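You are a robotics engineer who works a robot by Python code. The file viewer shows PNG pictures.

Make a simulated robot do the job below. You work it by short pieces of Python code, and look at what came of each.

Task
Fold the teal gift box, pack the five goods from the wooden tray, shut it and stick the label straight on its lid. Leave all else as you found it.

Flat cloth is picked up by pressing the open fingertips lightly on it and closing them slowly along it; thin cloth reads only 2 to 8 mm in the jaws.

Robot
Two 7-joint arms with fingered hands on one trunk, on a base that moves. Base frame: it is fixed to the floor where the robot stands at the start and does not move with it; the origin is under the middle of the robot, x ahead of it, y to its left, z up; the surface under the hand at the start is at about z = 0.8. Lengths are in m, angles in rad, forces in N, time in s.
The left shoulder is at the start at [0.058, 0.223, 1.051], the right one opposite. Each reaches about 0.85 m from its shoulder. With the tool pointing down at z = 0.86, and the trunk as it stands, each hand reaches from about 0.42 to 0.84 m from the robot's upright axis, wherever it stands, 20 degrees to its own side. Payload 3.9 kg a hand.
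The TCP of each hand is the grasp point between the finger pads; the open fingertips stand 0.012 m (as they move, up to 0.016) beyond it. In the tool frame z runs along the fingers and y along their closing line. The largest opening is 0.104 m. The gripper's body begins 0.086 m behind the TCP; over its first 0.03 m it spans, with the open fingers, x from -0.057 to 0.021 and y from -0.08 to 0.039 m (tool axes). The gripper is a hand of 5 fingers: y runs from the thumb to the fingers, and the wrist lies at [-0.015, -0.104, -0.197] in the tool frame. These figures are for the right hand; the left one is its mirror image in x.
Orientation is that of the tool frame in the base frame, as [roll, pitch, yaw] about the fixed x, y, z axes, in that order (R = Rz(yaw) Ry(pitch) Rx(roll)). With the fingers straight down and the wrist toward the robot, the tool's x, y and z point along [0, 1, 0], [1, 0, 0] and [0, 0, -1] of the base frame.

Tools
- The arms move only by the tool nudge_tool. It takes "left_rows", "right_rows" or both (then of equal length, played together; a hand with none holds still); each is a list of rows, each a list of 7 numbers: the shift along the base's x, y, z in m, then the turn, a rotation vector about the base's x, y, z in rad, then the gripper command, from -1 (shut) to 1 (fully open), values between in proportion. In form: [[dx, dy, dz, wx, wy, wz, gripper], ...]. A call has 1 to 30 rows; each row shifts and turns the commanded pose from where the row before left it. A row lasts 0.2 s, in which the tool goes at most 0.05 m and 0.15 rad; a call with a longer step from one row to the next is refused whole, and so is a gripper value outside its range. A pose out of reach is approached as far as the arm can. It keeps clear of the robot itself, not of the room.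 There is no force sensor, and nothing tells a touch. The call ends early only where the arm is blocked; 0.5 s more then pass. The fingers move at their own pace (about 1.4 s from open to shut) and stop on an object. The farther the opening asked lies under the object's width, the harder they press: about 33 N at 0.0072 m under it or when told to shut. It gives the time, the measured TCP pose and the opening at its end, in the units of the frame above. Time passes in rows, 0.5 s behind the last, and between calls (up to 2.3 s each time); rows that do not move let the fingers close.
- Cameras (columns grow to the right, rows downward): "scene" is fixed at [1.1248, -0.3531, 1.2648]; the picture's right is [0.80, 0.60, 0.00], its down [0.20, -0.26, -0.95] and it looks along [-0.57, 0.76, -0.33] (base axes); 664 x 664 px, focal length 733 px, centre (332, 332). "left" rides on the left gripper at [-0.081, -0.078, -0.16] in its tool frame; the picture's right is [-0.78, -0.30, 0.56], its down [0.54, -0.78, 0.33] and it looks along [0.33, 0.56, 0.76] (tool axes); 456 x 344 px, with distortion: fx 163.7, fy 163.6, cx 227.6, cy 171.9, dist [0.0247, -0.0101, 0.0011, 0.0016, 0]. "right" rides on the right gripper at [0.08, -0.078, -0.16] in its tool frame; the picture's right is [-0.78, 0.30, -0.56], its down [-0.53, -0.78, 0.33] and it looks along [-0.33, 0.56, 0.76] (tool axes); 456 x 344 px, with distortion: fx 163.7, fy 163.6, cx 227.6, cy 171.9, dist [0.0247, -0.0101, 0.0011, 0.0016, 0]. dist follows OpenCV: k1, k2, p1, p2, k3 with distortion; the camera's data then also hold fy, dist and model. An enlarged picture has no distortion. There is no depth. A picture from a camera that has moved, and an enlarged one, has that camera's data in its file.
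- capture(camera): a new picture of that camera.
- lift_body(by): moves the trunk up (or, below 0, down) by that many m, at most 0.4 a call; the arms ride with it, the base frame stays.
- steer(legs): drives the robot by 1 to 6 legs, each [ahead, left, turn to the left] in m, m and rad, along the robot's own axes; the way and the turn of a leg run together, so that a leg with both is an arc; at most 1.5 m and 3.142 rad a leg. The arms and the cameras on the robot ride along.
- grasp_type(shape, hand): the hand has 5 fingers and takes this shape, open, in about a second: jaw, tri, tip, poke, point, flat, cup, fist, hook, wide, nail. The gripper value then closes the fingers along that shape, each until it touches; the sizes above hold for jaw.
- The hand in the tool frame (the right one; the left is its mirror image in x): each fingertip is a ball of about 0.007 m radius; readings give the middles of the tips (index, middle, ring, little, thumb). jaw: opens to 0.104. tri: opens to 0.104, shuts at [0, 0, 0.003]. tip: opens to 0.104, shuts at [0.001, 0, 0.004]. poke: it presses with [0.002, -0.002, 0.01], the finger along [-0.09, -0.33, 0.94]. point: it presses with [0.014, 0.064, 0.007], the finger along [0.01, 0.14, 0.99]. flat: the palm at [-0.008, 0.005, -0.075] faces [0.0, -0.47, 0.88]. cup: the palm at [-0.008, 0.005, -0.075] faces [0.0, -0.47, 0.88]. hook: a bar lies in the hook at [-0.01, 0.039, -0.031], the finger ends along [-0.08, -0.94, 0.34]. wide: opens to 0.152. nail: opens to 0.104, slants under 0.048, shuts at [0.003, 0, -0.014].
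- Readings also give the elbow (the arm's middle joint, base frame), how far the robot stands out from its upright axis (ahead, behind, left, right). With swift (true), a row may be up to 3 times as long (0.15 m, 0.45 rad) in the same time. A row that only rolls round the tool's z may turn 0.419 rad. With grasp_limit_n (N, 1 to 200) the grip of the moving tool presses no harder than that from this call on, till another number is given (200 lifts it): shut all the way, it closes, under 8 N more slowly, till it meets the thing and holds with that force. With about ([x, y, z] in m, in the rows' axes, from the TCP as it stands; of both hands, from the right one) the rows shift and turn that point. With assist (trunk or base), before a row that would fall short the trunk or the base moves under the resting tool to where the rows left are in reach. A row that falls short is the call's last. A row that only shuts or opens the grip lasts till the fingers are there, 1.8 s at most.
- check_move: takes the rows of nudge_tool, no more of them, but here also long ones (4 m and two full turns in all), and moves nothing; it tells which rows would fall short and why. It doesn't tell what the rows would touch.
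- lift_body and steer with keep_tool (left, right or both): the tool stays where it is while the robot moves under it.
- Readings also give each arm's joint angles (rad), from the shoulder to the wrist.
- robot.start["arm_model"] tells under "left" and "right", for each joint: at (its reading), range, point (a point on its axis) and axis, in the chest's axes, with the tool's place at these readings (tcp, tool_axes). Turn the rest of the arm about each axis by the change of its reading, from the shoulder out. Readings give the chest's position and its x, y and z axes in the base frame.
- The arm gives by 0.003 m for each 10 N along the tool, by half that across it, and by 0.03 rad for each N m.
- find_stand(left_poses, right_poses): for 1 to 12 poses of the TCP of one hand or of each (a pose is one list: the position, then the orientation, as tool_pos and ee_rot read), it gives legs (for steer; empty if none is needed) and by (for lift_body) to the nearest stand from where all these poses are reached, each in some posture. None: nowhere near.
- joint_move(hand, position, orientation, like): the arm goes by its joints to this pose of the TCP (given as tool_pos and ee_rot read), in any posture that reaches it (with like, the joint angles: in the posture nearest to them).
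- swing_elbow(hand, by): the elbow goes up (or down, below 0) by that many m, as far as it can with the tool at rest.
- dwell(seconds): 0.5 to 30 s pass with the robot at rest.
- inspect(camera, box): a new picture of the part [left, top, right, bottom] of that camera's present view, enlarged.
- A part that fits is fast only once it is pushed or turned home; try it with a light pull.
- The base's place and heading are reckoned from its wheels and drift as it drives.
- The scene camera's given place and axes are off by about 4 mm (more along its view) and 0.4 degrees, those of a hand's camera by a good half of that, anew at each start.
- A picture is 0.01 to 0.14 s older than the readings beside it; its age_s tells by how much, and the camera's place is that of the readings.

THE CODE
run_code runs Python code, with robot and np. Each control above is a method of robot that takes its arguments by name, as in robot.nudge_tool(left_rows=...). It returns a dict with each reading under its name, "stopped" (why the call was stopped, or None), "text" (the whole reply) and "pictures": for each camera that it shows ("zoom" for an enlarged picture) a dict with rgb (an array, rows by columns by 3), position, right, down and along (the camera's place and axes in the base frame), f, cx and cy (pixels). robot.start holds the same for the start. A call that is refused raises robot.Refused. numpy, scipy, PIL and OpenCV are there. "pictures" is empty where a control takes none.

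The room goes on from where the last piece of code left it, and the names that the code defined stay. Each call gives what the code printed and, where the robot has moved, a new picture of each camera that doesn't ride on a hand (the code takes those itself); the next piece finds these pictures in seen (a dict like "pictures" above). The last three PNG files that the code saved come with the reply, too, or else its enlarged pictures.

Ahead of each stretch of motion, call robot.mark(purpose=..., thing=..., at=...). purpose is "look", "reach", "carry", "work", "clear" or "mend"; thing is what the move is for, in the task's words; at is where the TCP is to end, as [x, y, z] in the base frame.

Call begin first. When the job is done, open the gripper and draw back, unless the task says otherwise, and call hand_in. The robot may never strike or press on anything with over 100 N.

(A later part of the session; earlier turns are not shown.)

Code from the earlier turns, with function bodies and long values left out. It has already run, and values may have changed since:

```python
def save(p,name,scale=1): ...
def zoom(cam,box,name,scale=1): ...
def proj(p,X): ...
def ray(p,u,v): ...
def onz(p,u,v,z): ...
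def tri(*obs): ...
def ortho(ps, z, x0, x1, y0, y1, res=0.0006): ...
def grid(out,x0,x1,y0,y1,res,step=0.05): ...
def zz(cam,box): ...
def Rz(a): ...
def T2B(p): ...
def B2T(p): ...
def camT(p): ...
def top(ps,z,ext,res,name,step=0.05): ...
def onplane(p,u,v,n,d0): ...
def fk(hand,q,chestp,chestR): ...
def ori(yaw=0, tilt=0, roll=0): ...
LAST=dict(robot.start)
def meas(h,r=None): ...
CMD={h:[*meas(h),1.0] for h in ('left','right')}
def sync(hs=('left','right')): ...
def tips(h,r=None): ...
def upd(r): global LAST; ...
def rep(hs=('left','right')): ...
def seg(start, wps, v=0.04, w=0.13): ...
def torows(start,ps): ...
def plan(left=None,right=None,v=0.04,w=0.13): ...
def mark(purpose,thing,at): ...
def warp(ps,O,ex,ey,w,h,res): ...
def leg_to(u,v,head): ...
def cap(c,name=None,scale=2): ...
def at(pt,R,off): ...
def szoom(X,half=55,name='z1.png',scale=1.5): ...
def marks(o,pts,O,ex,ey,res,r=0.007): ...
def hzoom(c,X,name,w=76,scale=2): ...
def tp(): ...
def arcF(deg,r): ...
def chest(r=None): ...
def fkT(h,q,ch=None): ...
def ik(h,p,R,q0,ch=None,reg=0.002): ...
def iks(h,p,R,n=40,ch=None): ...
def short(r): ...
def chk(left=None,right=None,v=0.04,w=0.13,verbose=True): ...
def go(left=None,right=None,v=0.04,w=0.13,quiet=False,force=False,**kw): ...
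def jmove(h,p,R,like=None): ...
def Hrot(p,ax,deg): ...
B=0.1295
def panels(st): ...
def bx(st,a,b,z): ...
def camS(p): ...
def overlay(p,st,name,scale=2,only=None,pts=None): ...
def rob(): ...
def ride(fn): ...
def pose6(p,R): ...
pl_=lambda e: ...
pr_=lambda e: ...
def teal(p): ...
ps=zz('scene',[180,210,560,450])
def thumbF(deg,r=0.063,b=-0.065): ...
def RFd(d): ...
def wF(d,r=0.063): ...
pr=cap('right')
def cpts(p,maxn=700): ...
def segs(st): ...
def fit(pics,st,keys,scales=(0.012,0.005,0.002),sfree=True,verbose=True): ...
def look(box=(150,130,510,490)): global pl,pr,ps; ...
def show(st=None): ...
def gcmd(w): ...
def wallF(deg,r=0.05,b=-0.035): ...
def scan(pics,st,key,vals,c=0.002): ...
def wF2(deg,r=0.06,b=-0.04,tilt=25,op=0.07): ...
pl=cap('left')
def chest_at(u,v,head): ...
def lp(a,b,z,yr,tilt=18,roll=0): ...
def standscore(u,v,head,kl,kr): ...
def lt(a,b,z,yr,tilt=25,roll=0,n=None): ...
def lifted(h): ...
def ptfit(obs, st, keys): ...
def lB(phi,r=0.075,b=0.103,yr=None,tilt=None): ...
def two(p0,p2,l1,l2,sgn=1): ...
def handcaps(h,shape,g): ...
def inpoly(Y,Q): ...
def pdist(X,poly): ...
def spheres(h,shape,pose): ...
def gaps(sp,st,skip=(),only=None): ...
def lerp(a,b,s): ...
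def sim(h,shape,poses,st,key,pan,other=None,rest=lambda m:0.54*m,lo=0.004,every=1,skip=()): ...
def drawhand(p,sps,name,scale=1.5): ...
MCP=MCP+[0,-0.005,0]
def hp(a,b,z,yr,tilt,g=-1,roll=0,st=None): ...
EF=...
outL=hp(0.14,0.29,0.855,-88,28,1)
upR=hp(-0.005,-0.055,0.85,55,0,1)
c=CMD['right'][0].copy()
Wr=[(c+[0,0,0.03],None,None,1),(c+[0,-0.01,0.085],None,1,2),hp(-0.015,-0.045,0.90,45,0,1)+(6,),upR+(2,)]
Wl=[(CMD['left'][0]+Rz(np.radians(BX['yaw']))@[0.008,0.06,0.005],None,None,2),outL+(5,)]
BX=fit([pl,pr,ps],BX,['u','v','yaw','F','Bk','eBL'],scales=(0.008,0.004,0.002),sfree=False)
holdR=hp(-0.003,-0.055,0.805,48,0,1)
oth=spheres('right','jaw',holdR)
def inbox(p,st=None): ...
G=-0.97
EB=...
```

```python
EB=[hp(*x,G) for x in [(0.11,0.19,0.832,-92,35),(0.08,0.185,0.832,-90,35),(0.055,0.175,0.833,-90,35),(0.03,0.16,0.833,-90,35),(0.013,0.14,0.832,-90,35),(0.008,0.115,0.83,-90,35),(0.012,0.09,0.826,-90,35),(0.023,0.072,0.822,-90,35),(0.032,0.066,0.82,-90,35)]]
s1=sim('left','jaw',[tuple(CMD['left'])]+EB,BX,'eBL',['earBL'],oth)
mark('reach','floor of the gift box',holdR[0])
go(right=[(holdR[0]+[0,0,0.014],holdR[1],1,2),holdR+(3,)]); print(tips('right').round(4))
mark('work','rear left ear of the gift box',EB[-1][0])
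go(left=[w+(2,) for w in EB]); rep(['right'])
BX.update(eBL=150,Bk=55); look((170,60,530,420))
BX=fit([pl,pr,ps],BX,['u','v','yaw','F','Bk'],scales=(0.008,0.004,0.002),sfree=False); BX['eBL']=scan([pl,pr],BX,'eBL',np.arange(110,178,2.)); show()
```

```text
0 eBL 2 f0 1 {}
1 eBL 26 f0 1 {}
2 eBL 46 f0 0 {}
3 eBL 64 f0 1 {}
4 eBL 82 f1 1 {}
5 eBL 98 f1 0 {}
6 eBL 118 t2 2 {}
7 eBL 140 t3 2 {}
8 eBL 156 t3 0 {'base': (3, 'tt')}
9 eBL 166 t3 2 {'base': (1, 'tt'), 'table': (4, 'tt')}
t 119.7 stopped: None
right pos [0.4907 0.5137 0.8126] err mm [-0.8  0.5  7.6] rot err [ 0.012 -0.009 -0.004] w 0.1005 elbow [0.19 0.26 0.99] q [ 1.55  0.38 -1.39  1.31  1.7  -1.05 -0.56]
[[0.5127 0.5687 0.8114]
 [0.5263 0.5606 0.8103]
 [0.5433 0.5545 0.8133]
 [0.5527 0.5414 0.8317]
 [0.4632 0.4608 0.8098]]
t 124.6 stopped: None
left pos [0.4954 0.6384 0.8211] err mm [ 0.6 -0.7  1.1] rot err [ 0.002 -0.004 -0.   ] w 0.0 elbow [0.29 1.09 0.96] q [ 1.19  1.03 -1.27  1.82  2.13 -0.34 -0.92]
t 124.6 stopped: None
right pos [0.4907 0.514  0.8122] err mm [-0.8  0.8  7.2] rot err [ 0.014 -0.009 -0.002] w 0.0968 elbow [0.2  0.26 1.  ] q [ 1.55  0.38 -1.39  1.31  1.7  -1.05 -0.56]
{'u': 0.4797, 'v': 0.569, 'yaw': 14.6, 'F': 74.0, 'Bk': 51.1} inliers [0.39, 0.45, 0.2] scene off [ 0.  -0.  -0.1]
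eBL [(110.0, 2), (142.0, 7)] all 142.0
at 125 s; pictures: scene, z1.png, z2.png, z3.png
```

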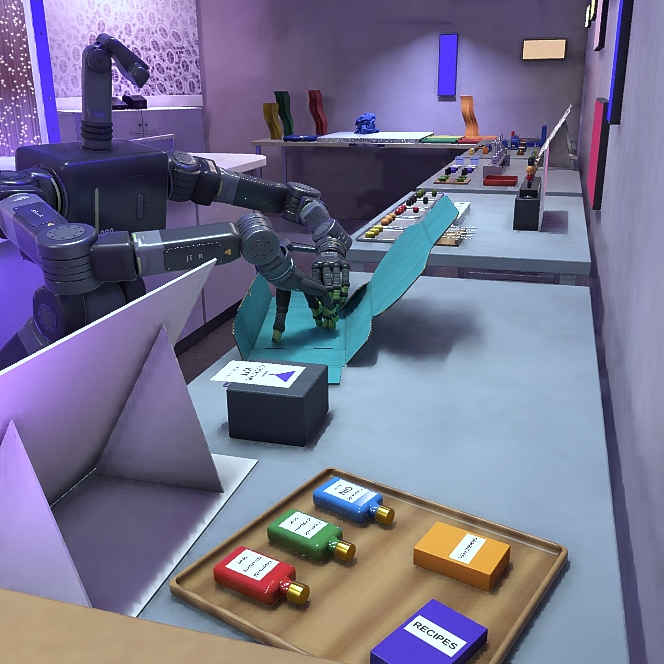

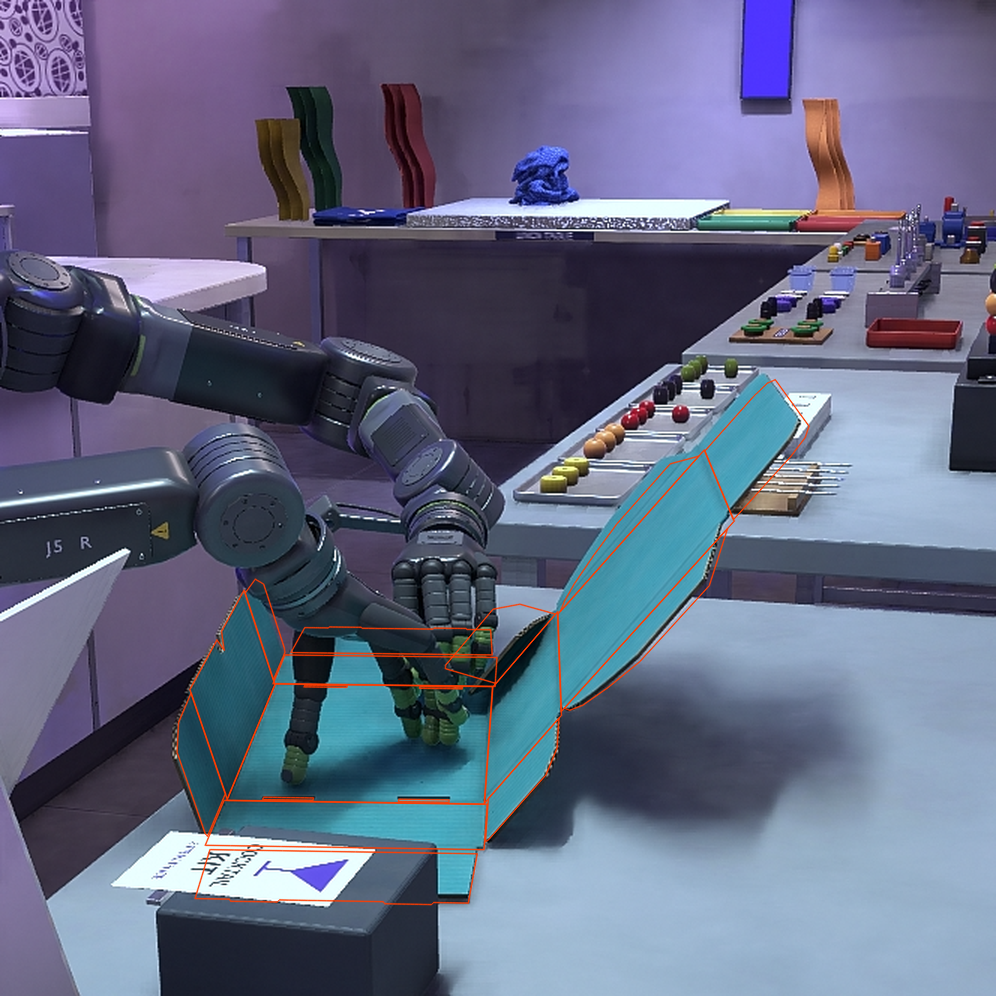

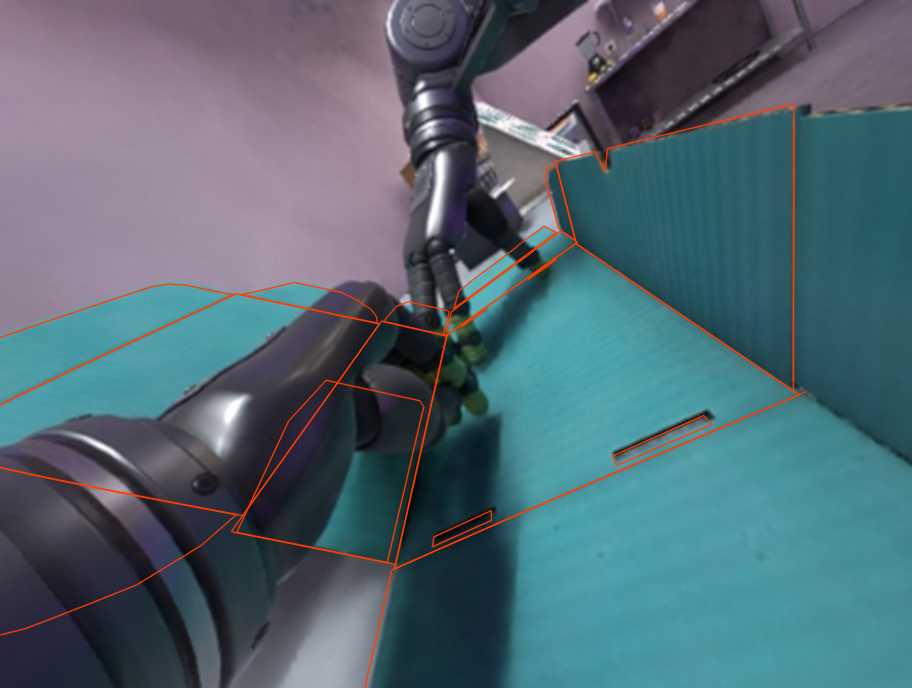

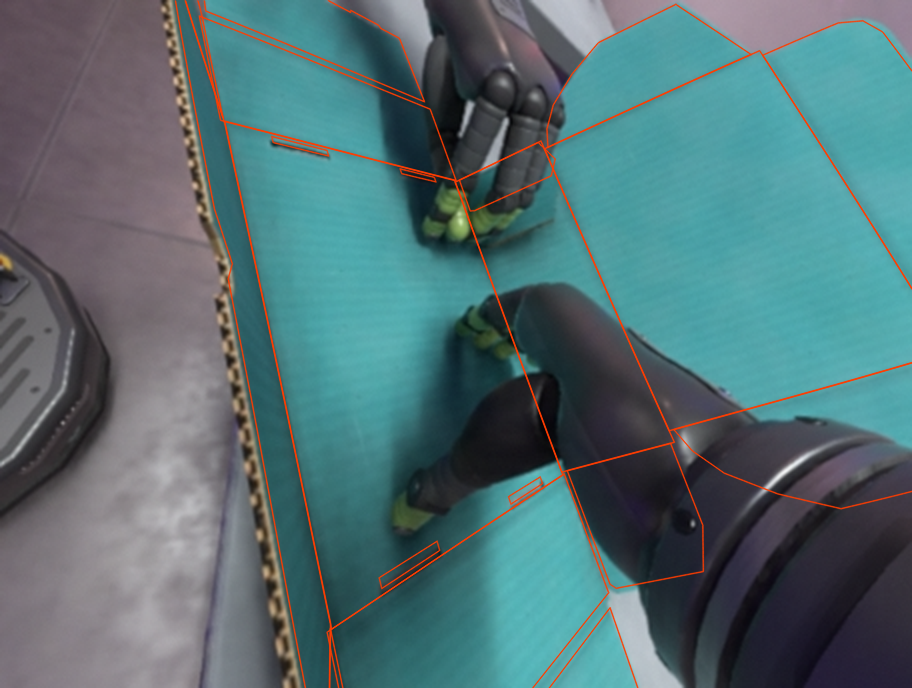

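```python
BX=ptfit([(pr,492,246,2,'earBL',2),(pr,553,221,2,'earBL',3)],{**BX,'eBL':160},['eBL'])
a=hzoom('right',bx(BX,0.08,0.07,0.84),'z1.png',100); overlay(a,BX,'z1.png',2)
```

```text
{'eBL': 168.5} res mm [3.3 2.9]
at 127 s; pictures: z1.png
```

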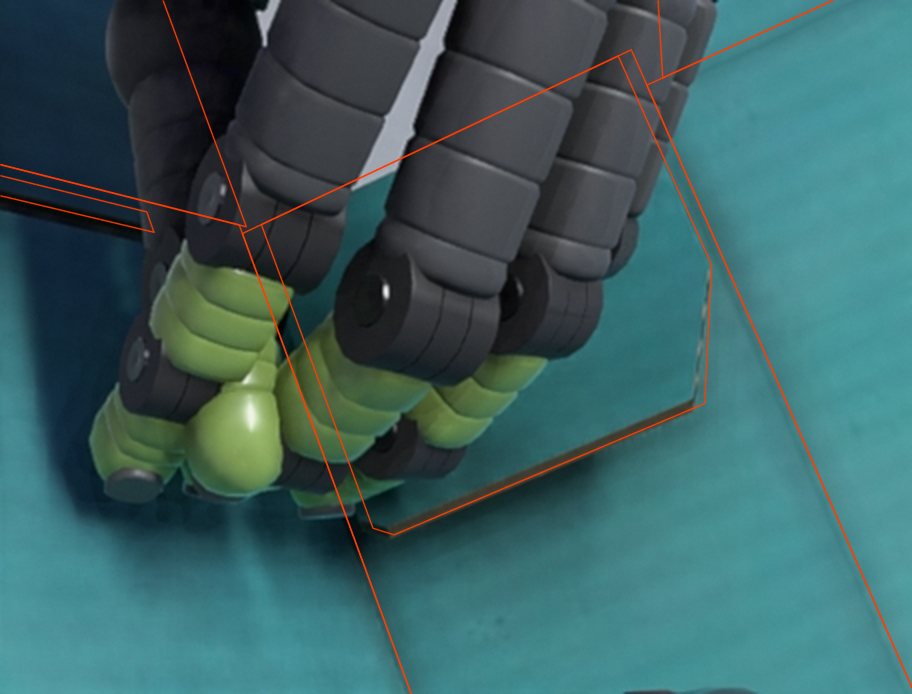

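```python
G=gcmd(0.007)
TR=[hp(*x,G) for x in [(0.015,0.07,0.826,-90,35),(-0.015,0.08,0.84,-90,35),(-0.04,0.11,0.885,-90,35),(-0.085,0.165,0.905,-90,35),(-0.15,0.195,0.895,-90,35),(-0.165,0.197,0.86,-90,35),(-0.16,0.195,0.832,-90,35)]]
EF=[hp(*x,G) for x in [(-0.13,0.19,0.83,-90,35),(-0.10,0.18,0.83,-90,35),(-0.07,0.168,0.83,-90,35),(-0.045,0.15,0.83,-90,35),(-0.033,0.125,0.83,-90,35),(-0.034,0.10,0.828,-90,35),(-0.042,0.08,0.826,-90,35),(-0.053,0.07,0.824,-90,35),(-0.059,0.067,0.823,-90,35)]]
for w_ in TR[2:]: print({k:(round(v[0]*1000),str(v[1])) for k,v in gaps(spheres('left','jaw',w_),{**BX,'eBL':95,'Bk':59}).items() if v[0]<0.008})
s2=sim('left','jaw',[TR[-1]]+EF,{**BX,'eBL':95,'Bk':59},'eFL',['earFL'],oth)
chk(left=TR+EF)
mark('reach','front left ear of the gift box',TR[-1][0])
go(left=TR)
BX.update(eBL=92,Bk=58); look((170,60,530,420))
BX['eBL']=scan([pl,pr,ps],BX,'eBL',np.arange(60,130,2.));BX=fit([pl,pr,ps],BX,['u','v','yaw','F','Bk','eBL'],scales=(0.005,0.002),sfree=False);  show()
```

```text
{}
{}
{}
{}
{'earFL': (6, 'f3')}
0 eFL 0 f3 6 {}
1 eFL 24 f3 0 {}
2 eFL 54 f3 2 {}
3 eFL 72 f2 1 {}
4 eFL 94 f1 2 {}
5 eFL 114 t0 1 {'earBL': (3, 't3')}
6 eFL 136 t0 1 {}
7 eFL 152 t0 2 {}
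8 eFL 162 t0 0 {'base': (3, 'tt')}
9 eFL 168 t0 1 {'base': (2, 'tt')}
19 rows; left hand would fall short: row 8, 9 (row 8: joint 4 at its end (1 is at the shoulder); short by 0.037 m and 0.0 rad; another posture of the arm reaches the last pose; with assist the robot looks for a place from which the rows are in reach)
left fingertips at the last pose, as now bent (base frame): [[0.165, 0.717, 0.82], [0.178, 0.726, 0.821], [0.196, 0.734, 0.825], [0.204, 0.746, 0.836], [0.175, 0.713, 0.836]]
10 rows; left hand would fall short: row 8, 9 (row 8: joint 4 at its end (1 is at the shoulder); short by 0.037 m and 0.0 rad; the last pose is in reach with the trunk moved by 0.05 m; with assist the robot looks for a place from which the rows are in reach)
left fingertips at the last pose, as now bent (base frame): [[0.009, 0.765, 0.829], [0.022, 0.774, 0.83], [0.04, 0.782, 0.834], [0.048, 0.794, 0.845], [0.019, 0.761, 0.845]]
Traceback (most recent call last):
  File "code67", line 9, in <module>
    go(left=TR)
    ~~^^^^^^^^^
  File "code25", line 11, in go
    if not force and not chk(left,right,v,w,False): raise RuntimeError('not in reach; nothing moved')
                                                    ^^^^^^^^^^^^^^^^^^^^^^^^^^^^^^^^^^^^^^^^^^^^^^^^^
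RuntimeError: not in reach; nothing moved
at 130 s; pictures: scene
```

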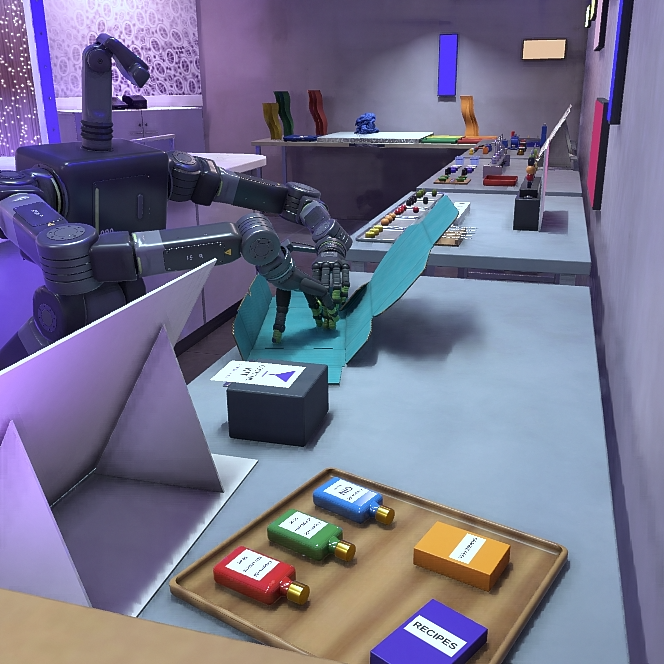

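```python
TR=[hp(*x,G) for x in [(0.015,0.07,0.826,-90,35),(-0.015,0.08,0.84,-94,35),(-0.04,0.11,0.88,-100,35),(-0.085,0.165,0.898,-108,35),(-0.14,0.205,0.89,-116,35),(-0.157,0.212,0.855,-118,35),(-0.155,0.21,0.832,-118,35)]]
EF=[hp(*x,G) for x in [(-0.128,0.202,0.83,-114,35),(-0.10,0.188,0.83,-107,35),(-0.07,0.171,0.83,-100,35),(-0.047,0.15,0.83,-94,35),(-0.035,0.125,0.83,-90,35),(-0.035,0.10,0.829,-90,35),(-0.042,0.08,0.828,-90,35),(-0.053,0.07,0.826,-90,35)]]
for w_ in TR[2:]: print({k:(round(v[0]*1000),str(v[1])) for k,v in gaps(spheres('left','jaw',w_),{**BX,'eBL':95,'Bk':59}).items() if v[0]<0.008})
s2=sim('left','jaw',[TR[-1]]+EF,{**BX,'eBL':95,'Bk':59},'eFL',['earFL'],oth)
chk(left=TR+EF)
def fp(side,a,x,z,yr,tilt,op,st=None):
    # pose with the middle finger tip at a, x out from the side crease, height z
    st=st or BX; s=1 if side=='L' else -1; R_=ori(st['yaw']+s*yr,tilt); off=np.array([s*0.011,0.007+op/2,0.004])
    return (at(bx(st,a,s*(B+x),0.802+z),R_,off),R_,gcmd(op))
def sidepath(side,st=None,a0=-0.055):
    W=[fp(side,a0-0.012,0.185,-0.01,-65,48,0.085,st),fp(side,a0-0.006,0.168,-0.035,-65,50,0.085,st),fp(side,a0,0.142,-0.035,-65,50,0.085,st)]
    for d,a,yr,tl in ((-3,a0,-65,50),(8,a0,-66,49),(20,a0,-70,46),(32,a0+0.01,-75,43),(44,a0+0.025,-80,41),(56,-0.015,-85,40),(68,-0.005,-88,40),(78,0,-90,40),(87,0,-90,40)):
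        W.append(fp(side,a,0.142*np.cos(np.radians(d)),0.142*np.sin(np.radians(d)),yr,tl,0.08,st))
    return W
def rollpath(side,st=None):
    W=[]
    for ps_,tl,op in ((15,39,0.08),(30,37,0.08),(45,33,0.078),(60,29,0.075),(75,24,0.072),(90,19,0.068),(105,12,0.066),(120,6,0.06),(135,2,0.05),(150,0,0.037),(162,0,0.025),(172,0,0.015)):
        p=np.radians(ps_); T2=np.array([-0.007*np.sin(p/2),0.0795+0.007*np.cos(p/2)]); e=np.array([-np.sin(p),np.cos(p)]); n=np.array([np.cos(p),np.sin(p)])
        x,z=T2+0.058*e+0.0085*n; W.append(fp(side,0,x,z,-90,tl,op,st))
    return W
ST_={**BX,'eBL':90,'eFL':90,'Bk':60}
SP=sidepath('L'); RP=rollpath('L')
s3=sim('left','jaw',SP,ST_,'SL',['outL','inL'],oth,lo=0.008)
s4=sim('left','jaw',[SP[-1]]+RP,{**ST_,'SL':90},'IL',['inL'],oth,lo=0.012)
q=np.array(LAST['left_joint angles'])
for w_ in TR[3:]+EF[::2]+SP+RP[::3]:
    q,e=ik('left',w_[0],w_[1],q); print(q.round(2),round(e,4),fkT('left',q)[2][3].round(2))
```

```text
{}
{}
{}
{}
{'earFL': (5, 'f3')}
0 eFL 0 f3 5 {}
1 eFL 26 f3 2 {}
2 eFL 56 f3 1 {}
3 eFL 74 f3 0 {}
4 eFL 94 f1 1 {}
5 eFL 116 t0 2 {}
6 eFL 136 t0 1 {}
7 eFL 152 t0 2 {}
8 eFL 162 t0 1 {}
18 rows; every row is in reach
0 SL 0 t0 10 {}
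1 SL 0 f1 10 {}
2 SL 0 f1 1 {}
3 SL 10 f1 2 {}
4 SL 20 f1 4 {}
5 SL 30 f1 2 {}
6 SL 42 f1 4 {}
7 SL 52 f1 1 {}
8 SL 64 f1 5 {}
9 SL 74 f1 3 {}
10 SL 82 f1 1 {}
11 SL 92 t1 4 {}
0 IL 2 t1 1 {}
1 IL 16 t1 1 {}
2 IL 30 t1 0 {}
3 IL 46 t1 1 {}
4 IL 60 t1 0 {}
5 IL 76 t1 1 {}
6 IL 90 t1 0 {'earFL': (11, 'tt'), 'outL': (6, 'tt')}
7 IL 106 t1 1 {'earFL': (10, 'tt'), 'outL': (6, 'tt')}
8 IL 120 t1 0 {'earFL': (8, 'tt'), 'outL': (4, 'tt')}
9 IL 136 t1 1 {'earFL': (4, 'tt'), 'outL': (2, 'tt')}
10 IL 150 t1 0 {'earFL': (1, 'tt'), 'outL': (-1, 'tt')}
11 IL 162 t1 0 {'earFL': (-1, 'tt'), 'outL': (-3, 'tt')}
12 IL 172 t1 0 {'earFL': (-1, 'tt'), 'outL': (-3, 'tt')}
[ 1.15  1.41 -1.12  2.18  2.52 -0.62 -1.21] 0.0 [0.22 1.16 1.02]
[ 1.1   1.54 -1.16  2.29  2.68 -0.71 -1.44] 0.0 [0.18 1.17 1.04]
[ 1.02  1.53 -1.22  2.3   2.69 -0.69 -1.59] 0.0 [0.18 1.17 1.04]
[ 0.99  1.5  -1.25  2.26  2.68 -0.67 -1.65] 0.0 [0.19 1.17 1.03]
[ 1.    1.48 -1.24  2.21  2.69 -0.65 -1.64] 0.0 [0.19 1.17 1.02]
[ 1.04  1.42 -1.25  2.16  2.64 -0.42 -1.49] 0.0 [0.21 1.16 1.01]
[ 1.36  1.3  -1.57  2.13  2.44 -0.16 -1.19] 0.0001 [0.25 1.14 1.01]
[ 1.61  1.15 -1.85  2.11  2.46 -0.01 -1.15] 0.0001 [0.29 1.1  1.03]
[ 1.06  1.77 -2.14  2.19  1.04  0.94 -0.22] 0.0001 [0.11 1.19 1.07]
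[ 1.04  1.61 -2.17  2.11  1.13  1.03 -0.32] 0.0 [0.15 1.18 1.04]
[ 1.06  1.56 -2.15  2.13  1.21  0.98 -0.38] 0.0 [0.16 1.18 1.03]
[ 1.09  1.65 -2.11  2.22  1.19  0.9  -0.35] 0.0 [0.14 1.19 1.05]
[ 1.11  1.76 -2.03  2.3   1.15  0.79 -0.27] 0.0 [0.12 1.19 1.07]
[ 1.09  1.86 -1.86  2.36  1.03  0.61 -0.06] 0.0 [0.09 1.19 1.09]
[ 1.01  1.9  -1.58  2.37  0.84  0.49  0.27] 0.0 [0.09 1.19 1.11]
[ 0.87  1.87 -1.27  2.32  0.62  0.45  0.63] 0.0 [0.11 1.19 1.12]
[ 0.69  1.81 -0.96  2.24  0.37  0.45  0.97] 0.0001 [0.13 1.18 1.11]
[ 0.56  1.71 -0.7   2.18  0.1   0.43  1.28] 0.0001 [0.16 1.18 1.09]
[ 0.62  1.57 -0.64  2.14 -0.29  0.44  1.67] 0.0001 [0.17 1.18 1.05]
[ 0.74  1.48 -0.71  2.14 -0.55  0.42  1.93] 0.0001 [0.19 1.17 1.02]
[ 0.86  1.42 -0.78  2.14 -0.76  0.42  2.15] 0.0 [0.2  1.16 1.01]
[ 1.12  1.22 -0.93  2.11 -1.37  0.6   2.76] 0.0001 [0.25 1.13 0.99]
[ 0.91  0.8  -0.5   2.04 -1.79  1.29  2.97] 0.0003 [0.29 1.04 0.89]
[ 0.91  0.64 -0.48  1.98 -1.94  1.57  2.97] 0.0 [0.3  0.99 0.87]
at 132 s; pictures: scene
```

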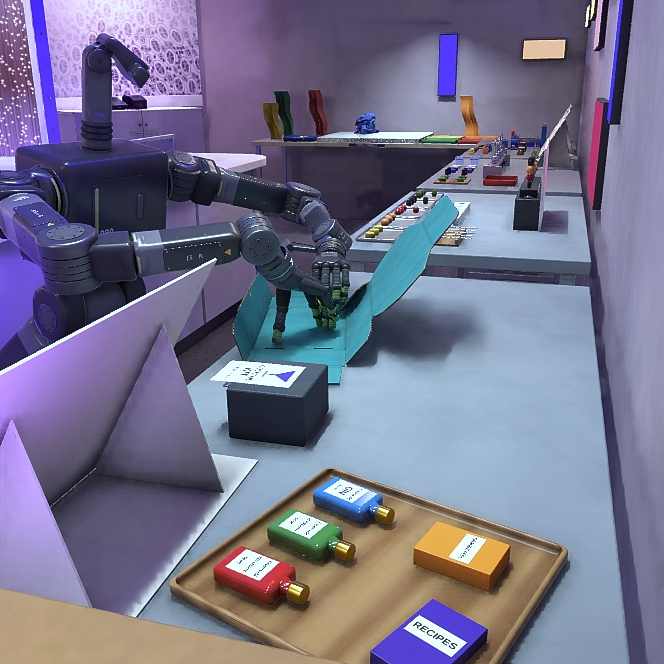

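```python
QL=np.array([1.55,0.6,-1.55,1.5,1.9,-0.9,-0.6]); QR=np.array([1.55,0.6,-1.55,1.5,1.2,-0.9,0.3])
def evalstand(u,v,hd,Ls,Rs,verbose=False):
    ch=chest_at(u,v,hd); out=[]
    for h,Ws,q0 in (('left',Ls,QL),('right',Rs,QR)):
        if not Ws: continue
        Q=[];E=[]
        for w_ in Ws:
            q,e=ik(h,w_[0],w_[1],q0,ch,reg=0.001); Q.append(q);E.append(e)
            if verbose: print(h,q.round(2),round(e,4),fkT(h,q,ch)[2][3].round(2))
        Q=np.array(Q); out.append('%s err %.3f q2 %.2f..%.2f q4 %.2f..%.2f q5 %.2f..%.2f q6 %.2f..%.2f q7 %.2f..%.2f'%(h,max(E),*[f(Q[:,i]) for i in (1,3,4,5,6) for f in (min,max)]))
    print((u,v,hd),' | '.join(out))
Ls=[tuple(CMD['left']),TR[4],TR[-1],EF[3],EF[-1],SP[0],SP[2],SP[5],SP[8],SP[-1],RP[5],RP[-1]]
for stand in [(-0.06,0.67,-17),(-0.09,0.57,0),(-0.12,0.57,0),(-0.06,0.5,5),(-0.1,0.5,10),(-0.06,0.45,15),(-0.1,0.42,15),(-0.05,0.52,10)]:
    evalstand(*stand,Ls,[holdR])
```

```text
(-0.06, 0.67, -17) left err 0.000 q2 0.93..1.86 q4 1.80..2.35 q5 1.00..2.76 q6 -1.21..0.98 q7 -1.70..-0.03 | right err 0.000 q2 0.35..0.35 q4 1.27..1.27 q5 1.64..1.64 q6 -1.09..-1.09 q7 -0.57..-0.57
(-0.09, 0.57, 0) left err 0.000 q2 0.53..1.33 q4 1.38..1.97 q5 1.84..2.78 q6 -1.16..-0.57 q7 -1.58..-0.56 | right err 0.000 q2 0.55..0.55 q4 1.46..1.46 q5 1.54..1.54 q6 -0.97..-0.97 q7 -0.25..-0.25
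(-0.12, 0.57, 0) left err 0.000 q2 0.60..1.23 q4 1.21..1.89 q5 1.88..2.68 q6 -1.21..-0.64 q7 -1.56..-0.64 | right err 0.000 q2 0.48..0.48 q4 1.30..1.30 q5 1.57..1.57 q6 -1.00..-1.00 q7 -0.36..-0.36
(-0.06, 0.5, 5) left err 0.000 q2 0.62..1.33 q4 1.38..1.82 q5 1.91..2.82 q6 -1.32..-0.70 q7 -1.68..-0.70 | right err 0.000 q2 0.57..0.57 q4 1.62..1.62 q5 1.40..1.40 q6 -0.93..-0.93 q7 0.06..0.06
(-0.1, 0.5, 10) left err 0.000 q2 0.46..1.23 q4 1.03..1.66 q5 1.96..2.83 q6 -1.44..-0.82 q7 -1.74..-0.83 | right err 0.000 q2 0.64..0.64 q4 1.54..1.54 q5 1.45..1.45 q6 -0.93..-0.93 q7 -0.04..-0.04
(-0.06, 0.45, 15) left err 0.000 q2 0.50..1.23 q4 1.08..1.57 q5 1.98..2.83 q6 -1.55..-0.92 q7 -1.89..-0.90 | right err 0.000 q2 0.70..0.70 q4 1.73..1.73 q5 1.29..1.29 q6 -0.92..-0.92 q7 0.26..0.26
(-0.1, 0.42, 15) left err 0.000 q2 0.35..1.12 q4 0.68..1.33 q5 2.02..2.83 q6 -1.70..-1.06 q7 -1.88..-1.06 | right err 0.000 q2 0.56..0.56 q4 1.50..1.50 q5 1.36..1.36 q6 -0.92..-0.92 q7 0.13..0.13
(-0.05, 0.52, 10) left err 0.000 q2 0.59..1.18 q4 1.35..1.86 q5 1.89..2.66 q6 -1.30..-0.70 q7 -1.60..-0.66 | right err 0.000 q2 0.77..0.77 q4 1.78..1.78 q5 1.37..1.37 q6 -0.91..-0.91 q7 0.11..0.11
at 132 s; pictures: none, as the robot has not moved
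```

```python
mark('reach','front left ear of the gift box',TR[-1][0])
go(left=TR[:3],quiet=True)
e0={h:meas(h)[0]-CMD[h][0] for h in CMD}
r=upd(robot.steer(legs=[leg_to(-0.09,0.57,0)],keep_tool='both')); print(rob(),r['stopped'],short(r)); rep(); print(e0)
BX.update(eBL=92,Bk=58); look((170,60,530,420))
BX=fit([pl,pr],BX,['u','v','yaw','F','Bk'],scales=(0.005,0.002),sfree=False)
BX['eBL']=scan([pl,pr,ps],BX,'eBL',np.arange(60,130,2.)); show()
```

```text
(np.float64(-0.09240200817726239), np.float64(0.5685937467865868), np.float64(0.11081860909189455)) None []
t 136.6 stopped: None
left pos [0.4124 0.6644 0.8823] err mm [-0.8 -1.   2.3] rot err [ 0.005 -0.006 -0.005] w 0.0025 elbow [0.16 1.04 0.96] q [ 1.3   0.9  -1.15  1.66  2.38 -0.89 -1.18]
right pos [0.4924 0.5143 0.814 ] err mm [0.9 1.2 9. ] rot err [ 0.017 -0.009  0.002] w 0.0975 elbow [0.25 0.19 1.01] q [ 1.56  0.56 -1.43  1.48  1.57 -0.95 -0.24]
{'left': array([ 0.00162674, -0.00093509,  0.0028    ]), 'right': array([0.00084579, 0.00151337, 0.0093    ])}
{'u': 0.4783, 'v': 0.5739, 'yaw': 15.2, 'F': 75.7, 'Bk': 65.9} inliers [0.5, 0.33] scene off [0. 0. 0.]
eBL [(94.0, 26), (108.0, 10), (60.0, 4)] all 94.0
at 137 s; pictures: scene, z1.png, z2.png, z3.png
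```

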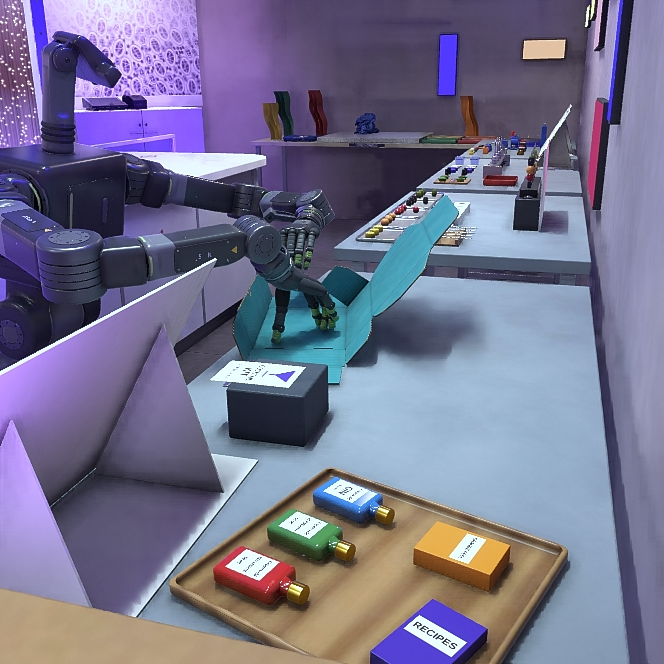

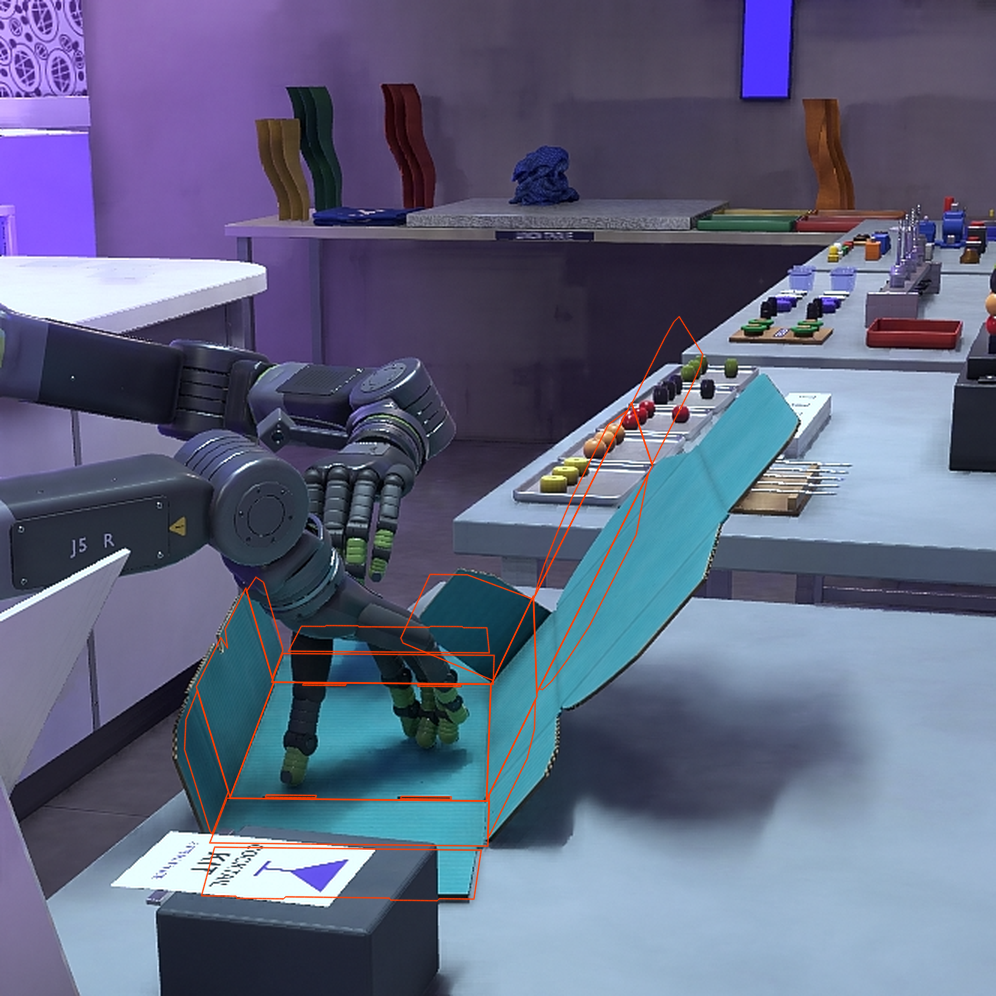

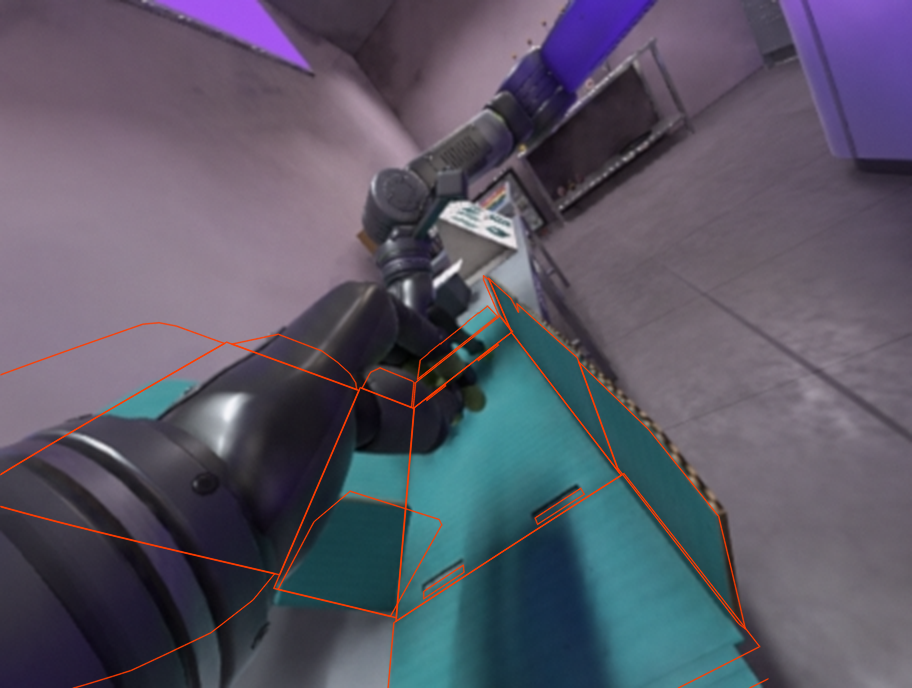

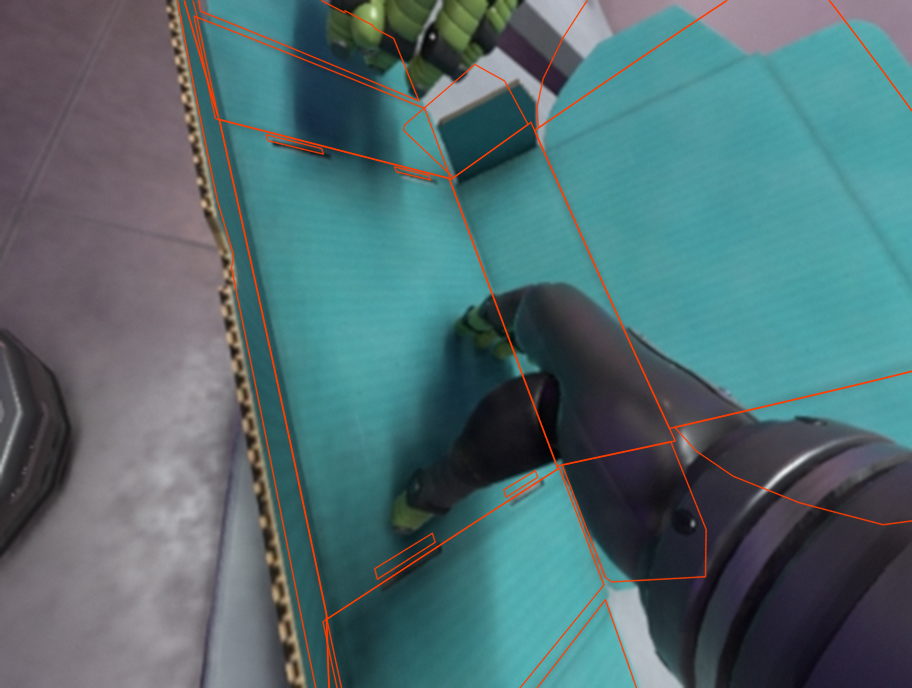

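```python
BX.update(u=0.48,v=0.569,yaw=14.6,Bk=52,F=74,eBL=90)
BX=fit([pl,pr],BX,['u','v','yaw','F','Bk'],scales=(0.003,0.002),sfree=False)
BX=ptfit([(pr,439,121,2,'earBL',2),(pr,518,82,2,'earBL',3),(pl,410,511,2,'earBL',2),(pl,349,496,2,'earBL',3)],BX,['eBL']); show()
```

```text
{'u': 0.4805, 'v': 0.5713, 'yaw': 15.1, 'F': 74.3, 'Bk': 50.9} inliers [0.51, 0.4] scene off [0. 0. 0.]
{'eBL': 98.3} res mm [ 0.5  1.3  5.3 22. ]
at 137 s; pictures: z1.png, z2.png, z3.png
```

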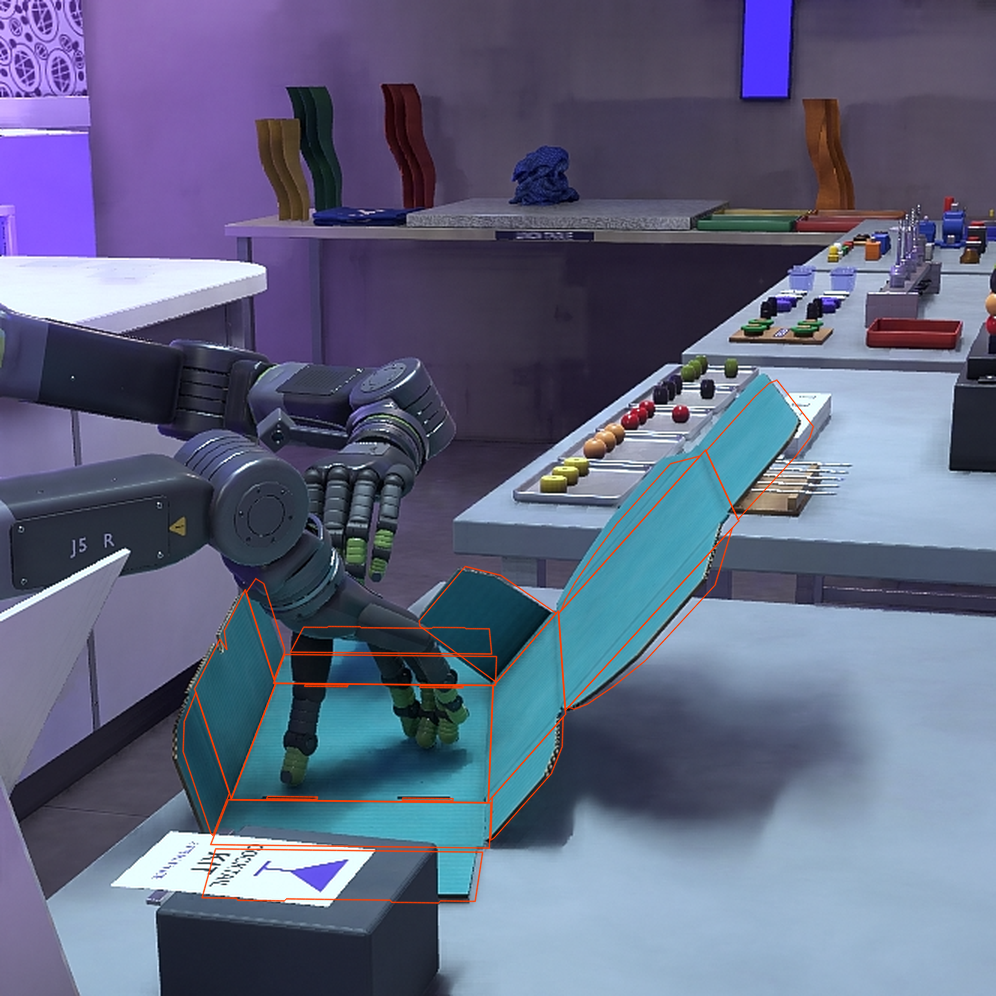

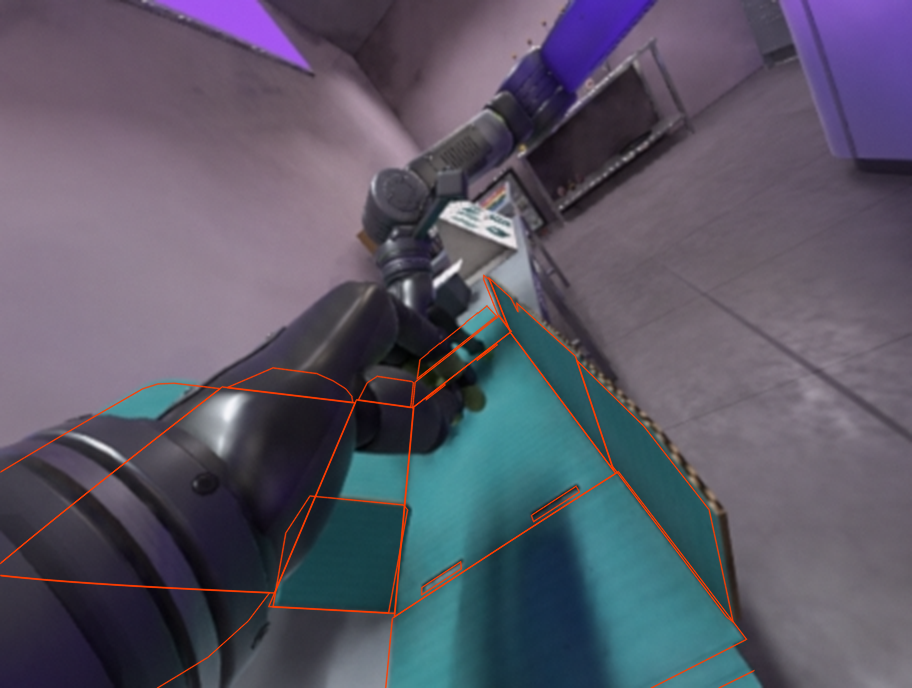

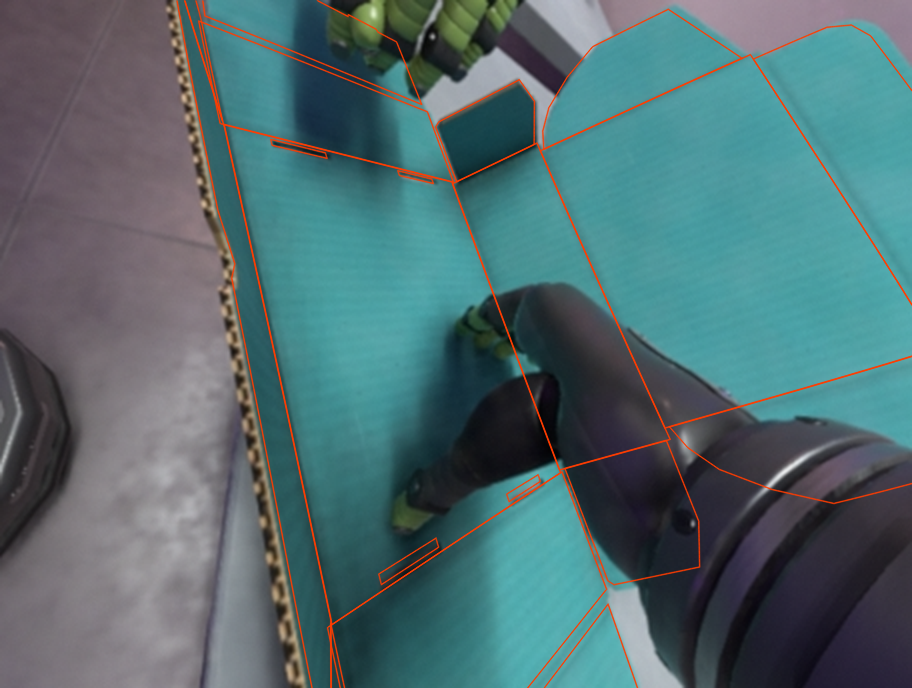

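```python
import inspect as _insp
print(BX)
print(rob())
for h in ('left','right'):
    print(h, meas(h))
```

```text
{'u': np.float64(0.48051454357980666), 'v': np.float64(0.5713431283288596), 'yaw': np.float64(15.086926864191582), 'F': np.float64(74.34713348598892), 'eFL': 0, 'eFR': 0, 'Bk': np.float64(50.8607192385864), 'Lid': -1, 'DL': 0, 'eBL': np.float64(98.33126720185422), 'eBR': 0}
(np.float64(-0.09240200817726239), np.float64(0.5685937467865868), np.float64(0.11081860909189455))
left (array([0.41241494, 0.6644149 , 0.8823    ]), array([[ 0.9971758 ,  0.05809713,  0.04759355],
       [ 0.07486269, -0.81954568, -0.56810251],
       [ 0.00599996,  0.57006105, -0.82158043]]))
right (array([0.49239837, 0.5143063 , 0.814     ]), array([[-0.88899137,  0.4578448 ,  0.00851353],
       [ 0.45792395,  0.88883772,  0.01652776],
       [ 0.        ,  0.01859158, -0.99982716]]))
at 137 s; pictures: none, as the robot has not moved
```

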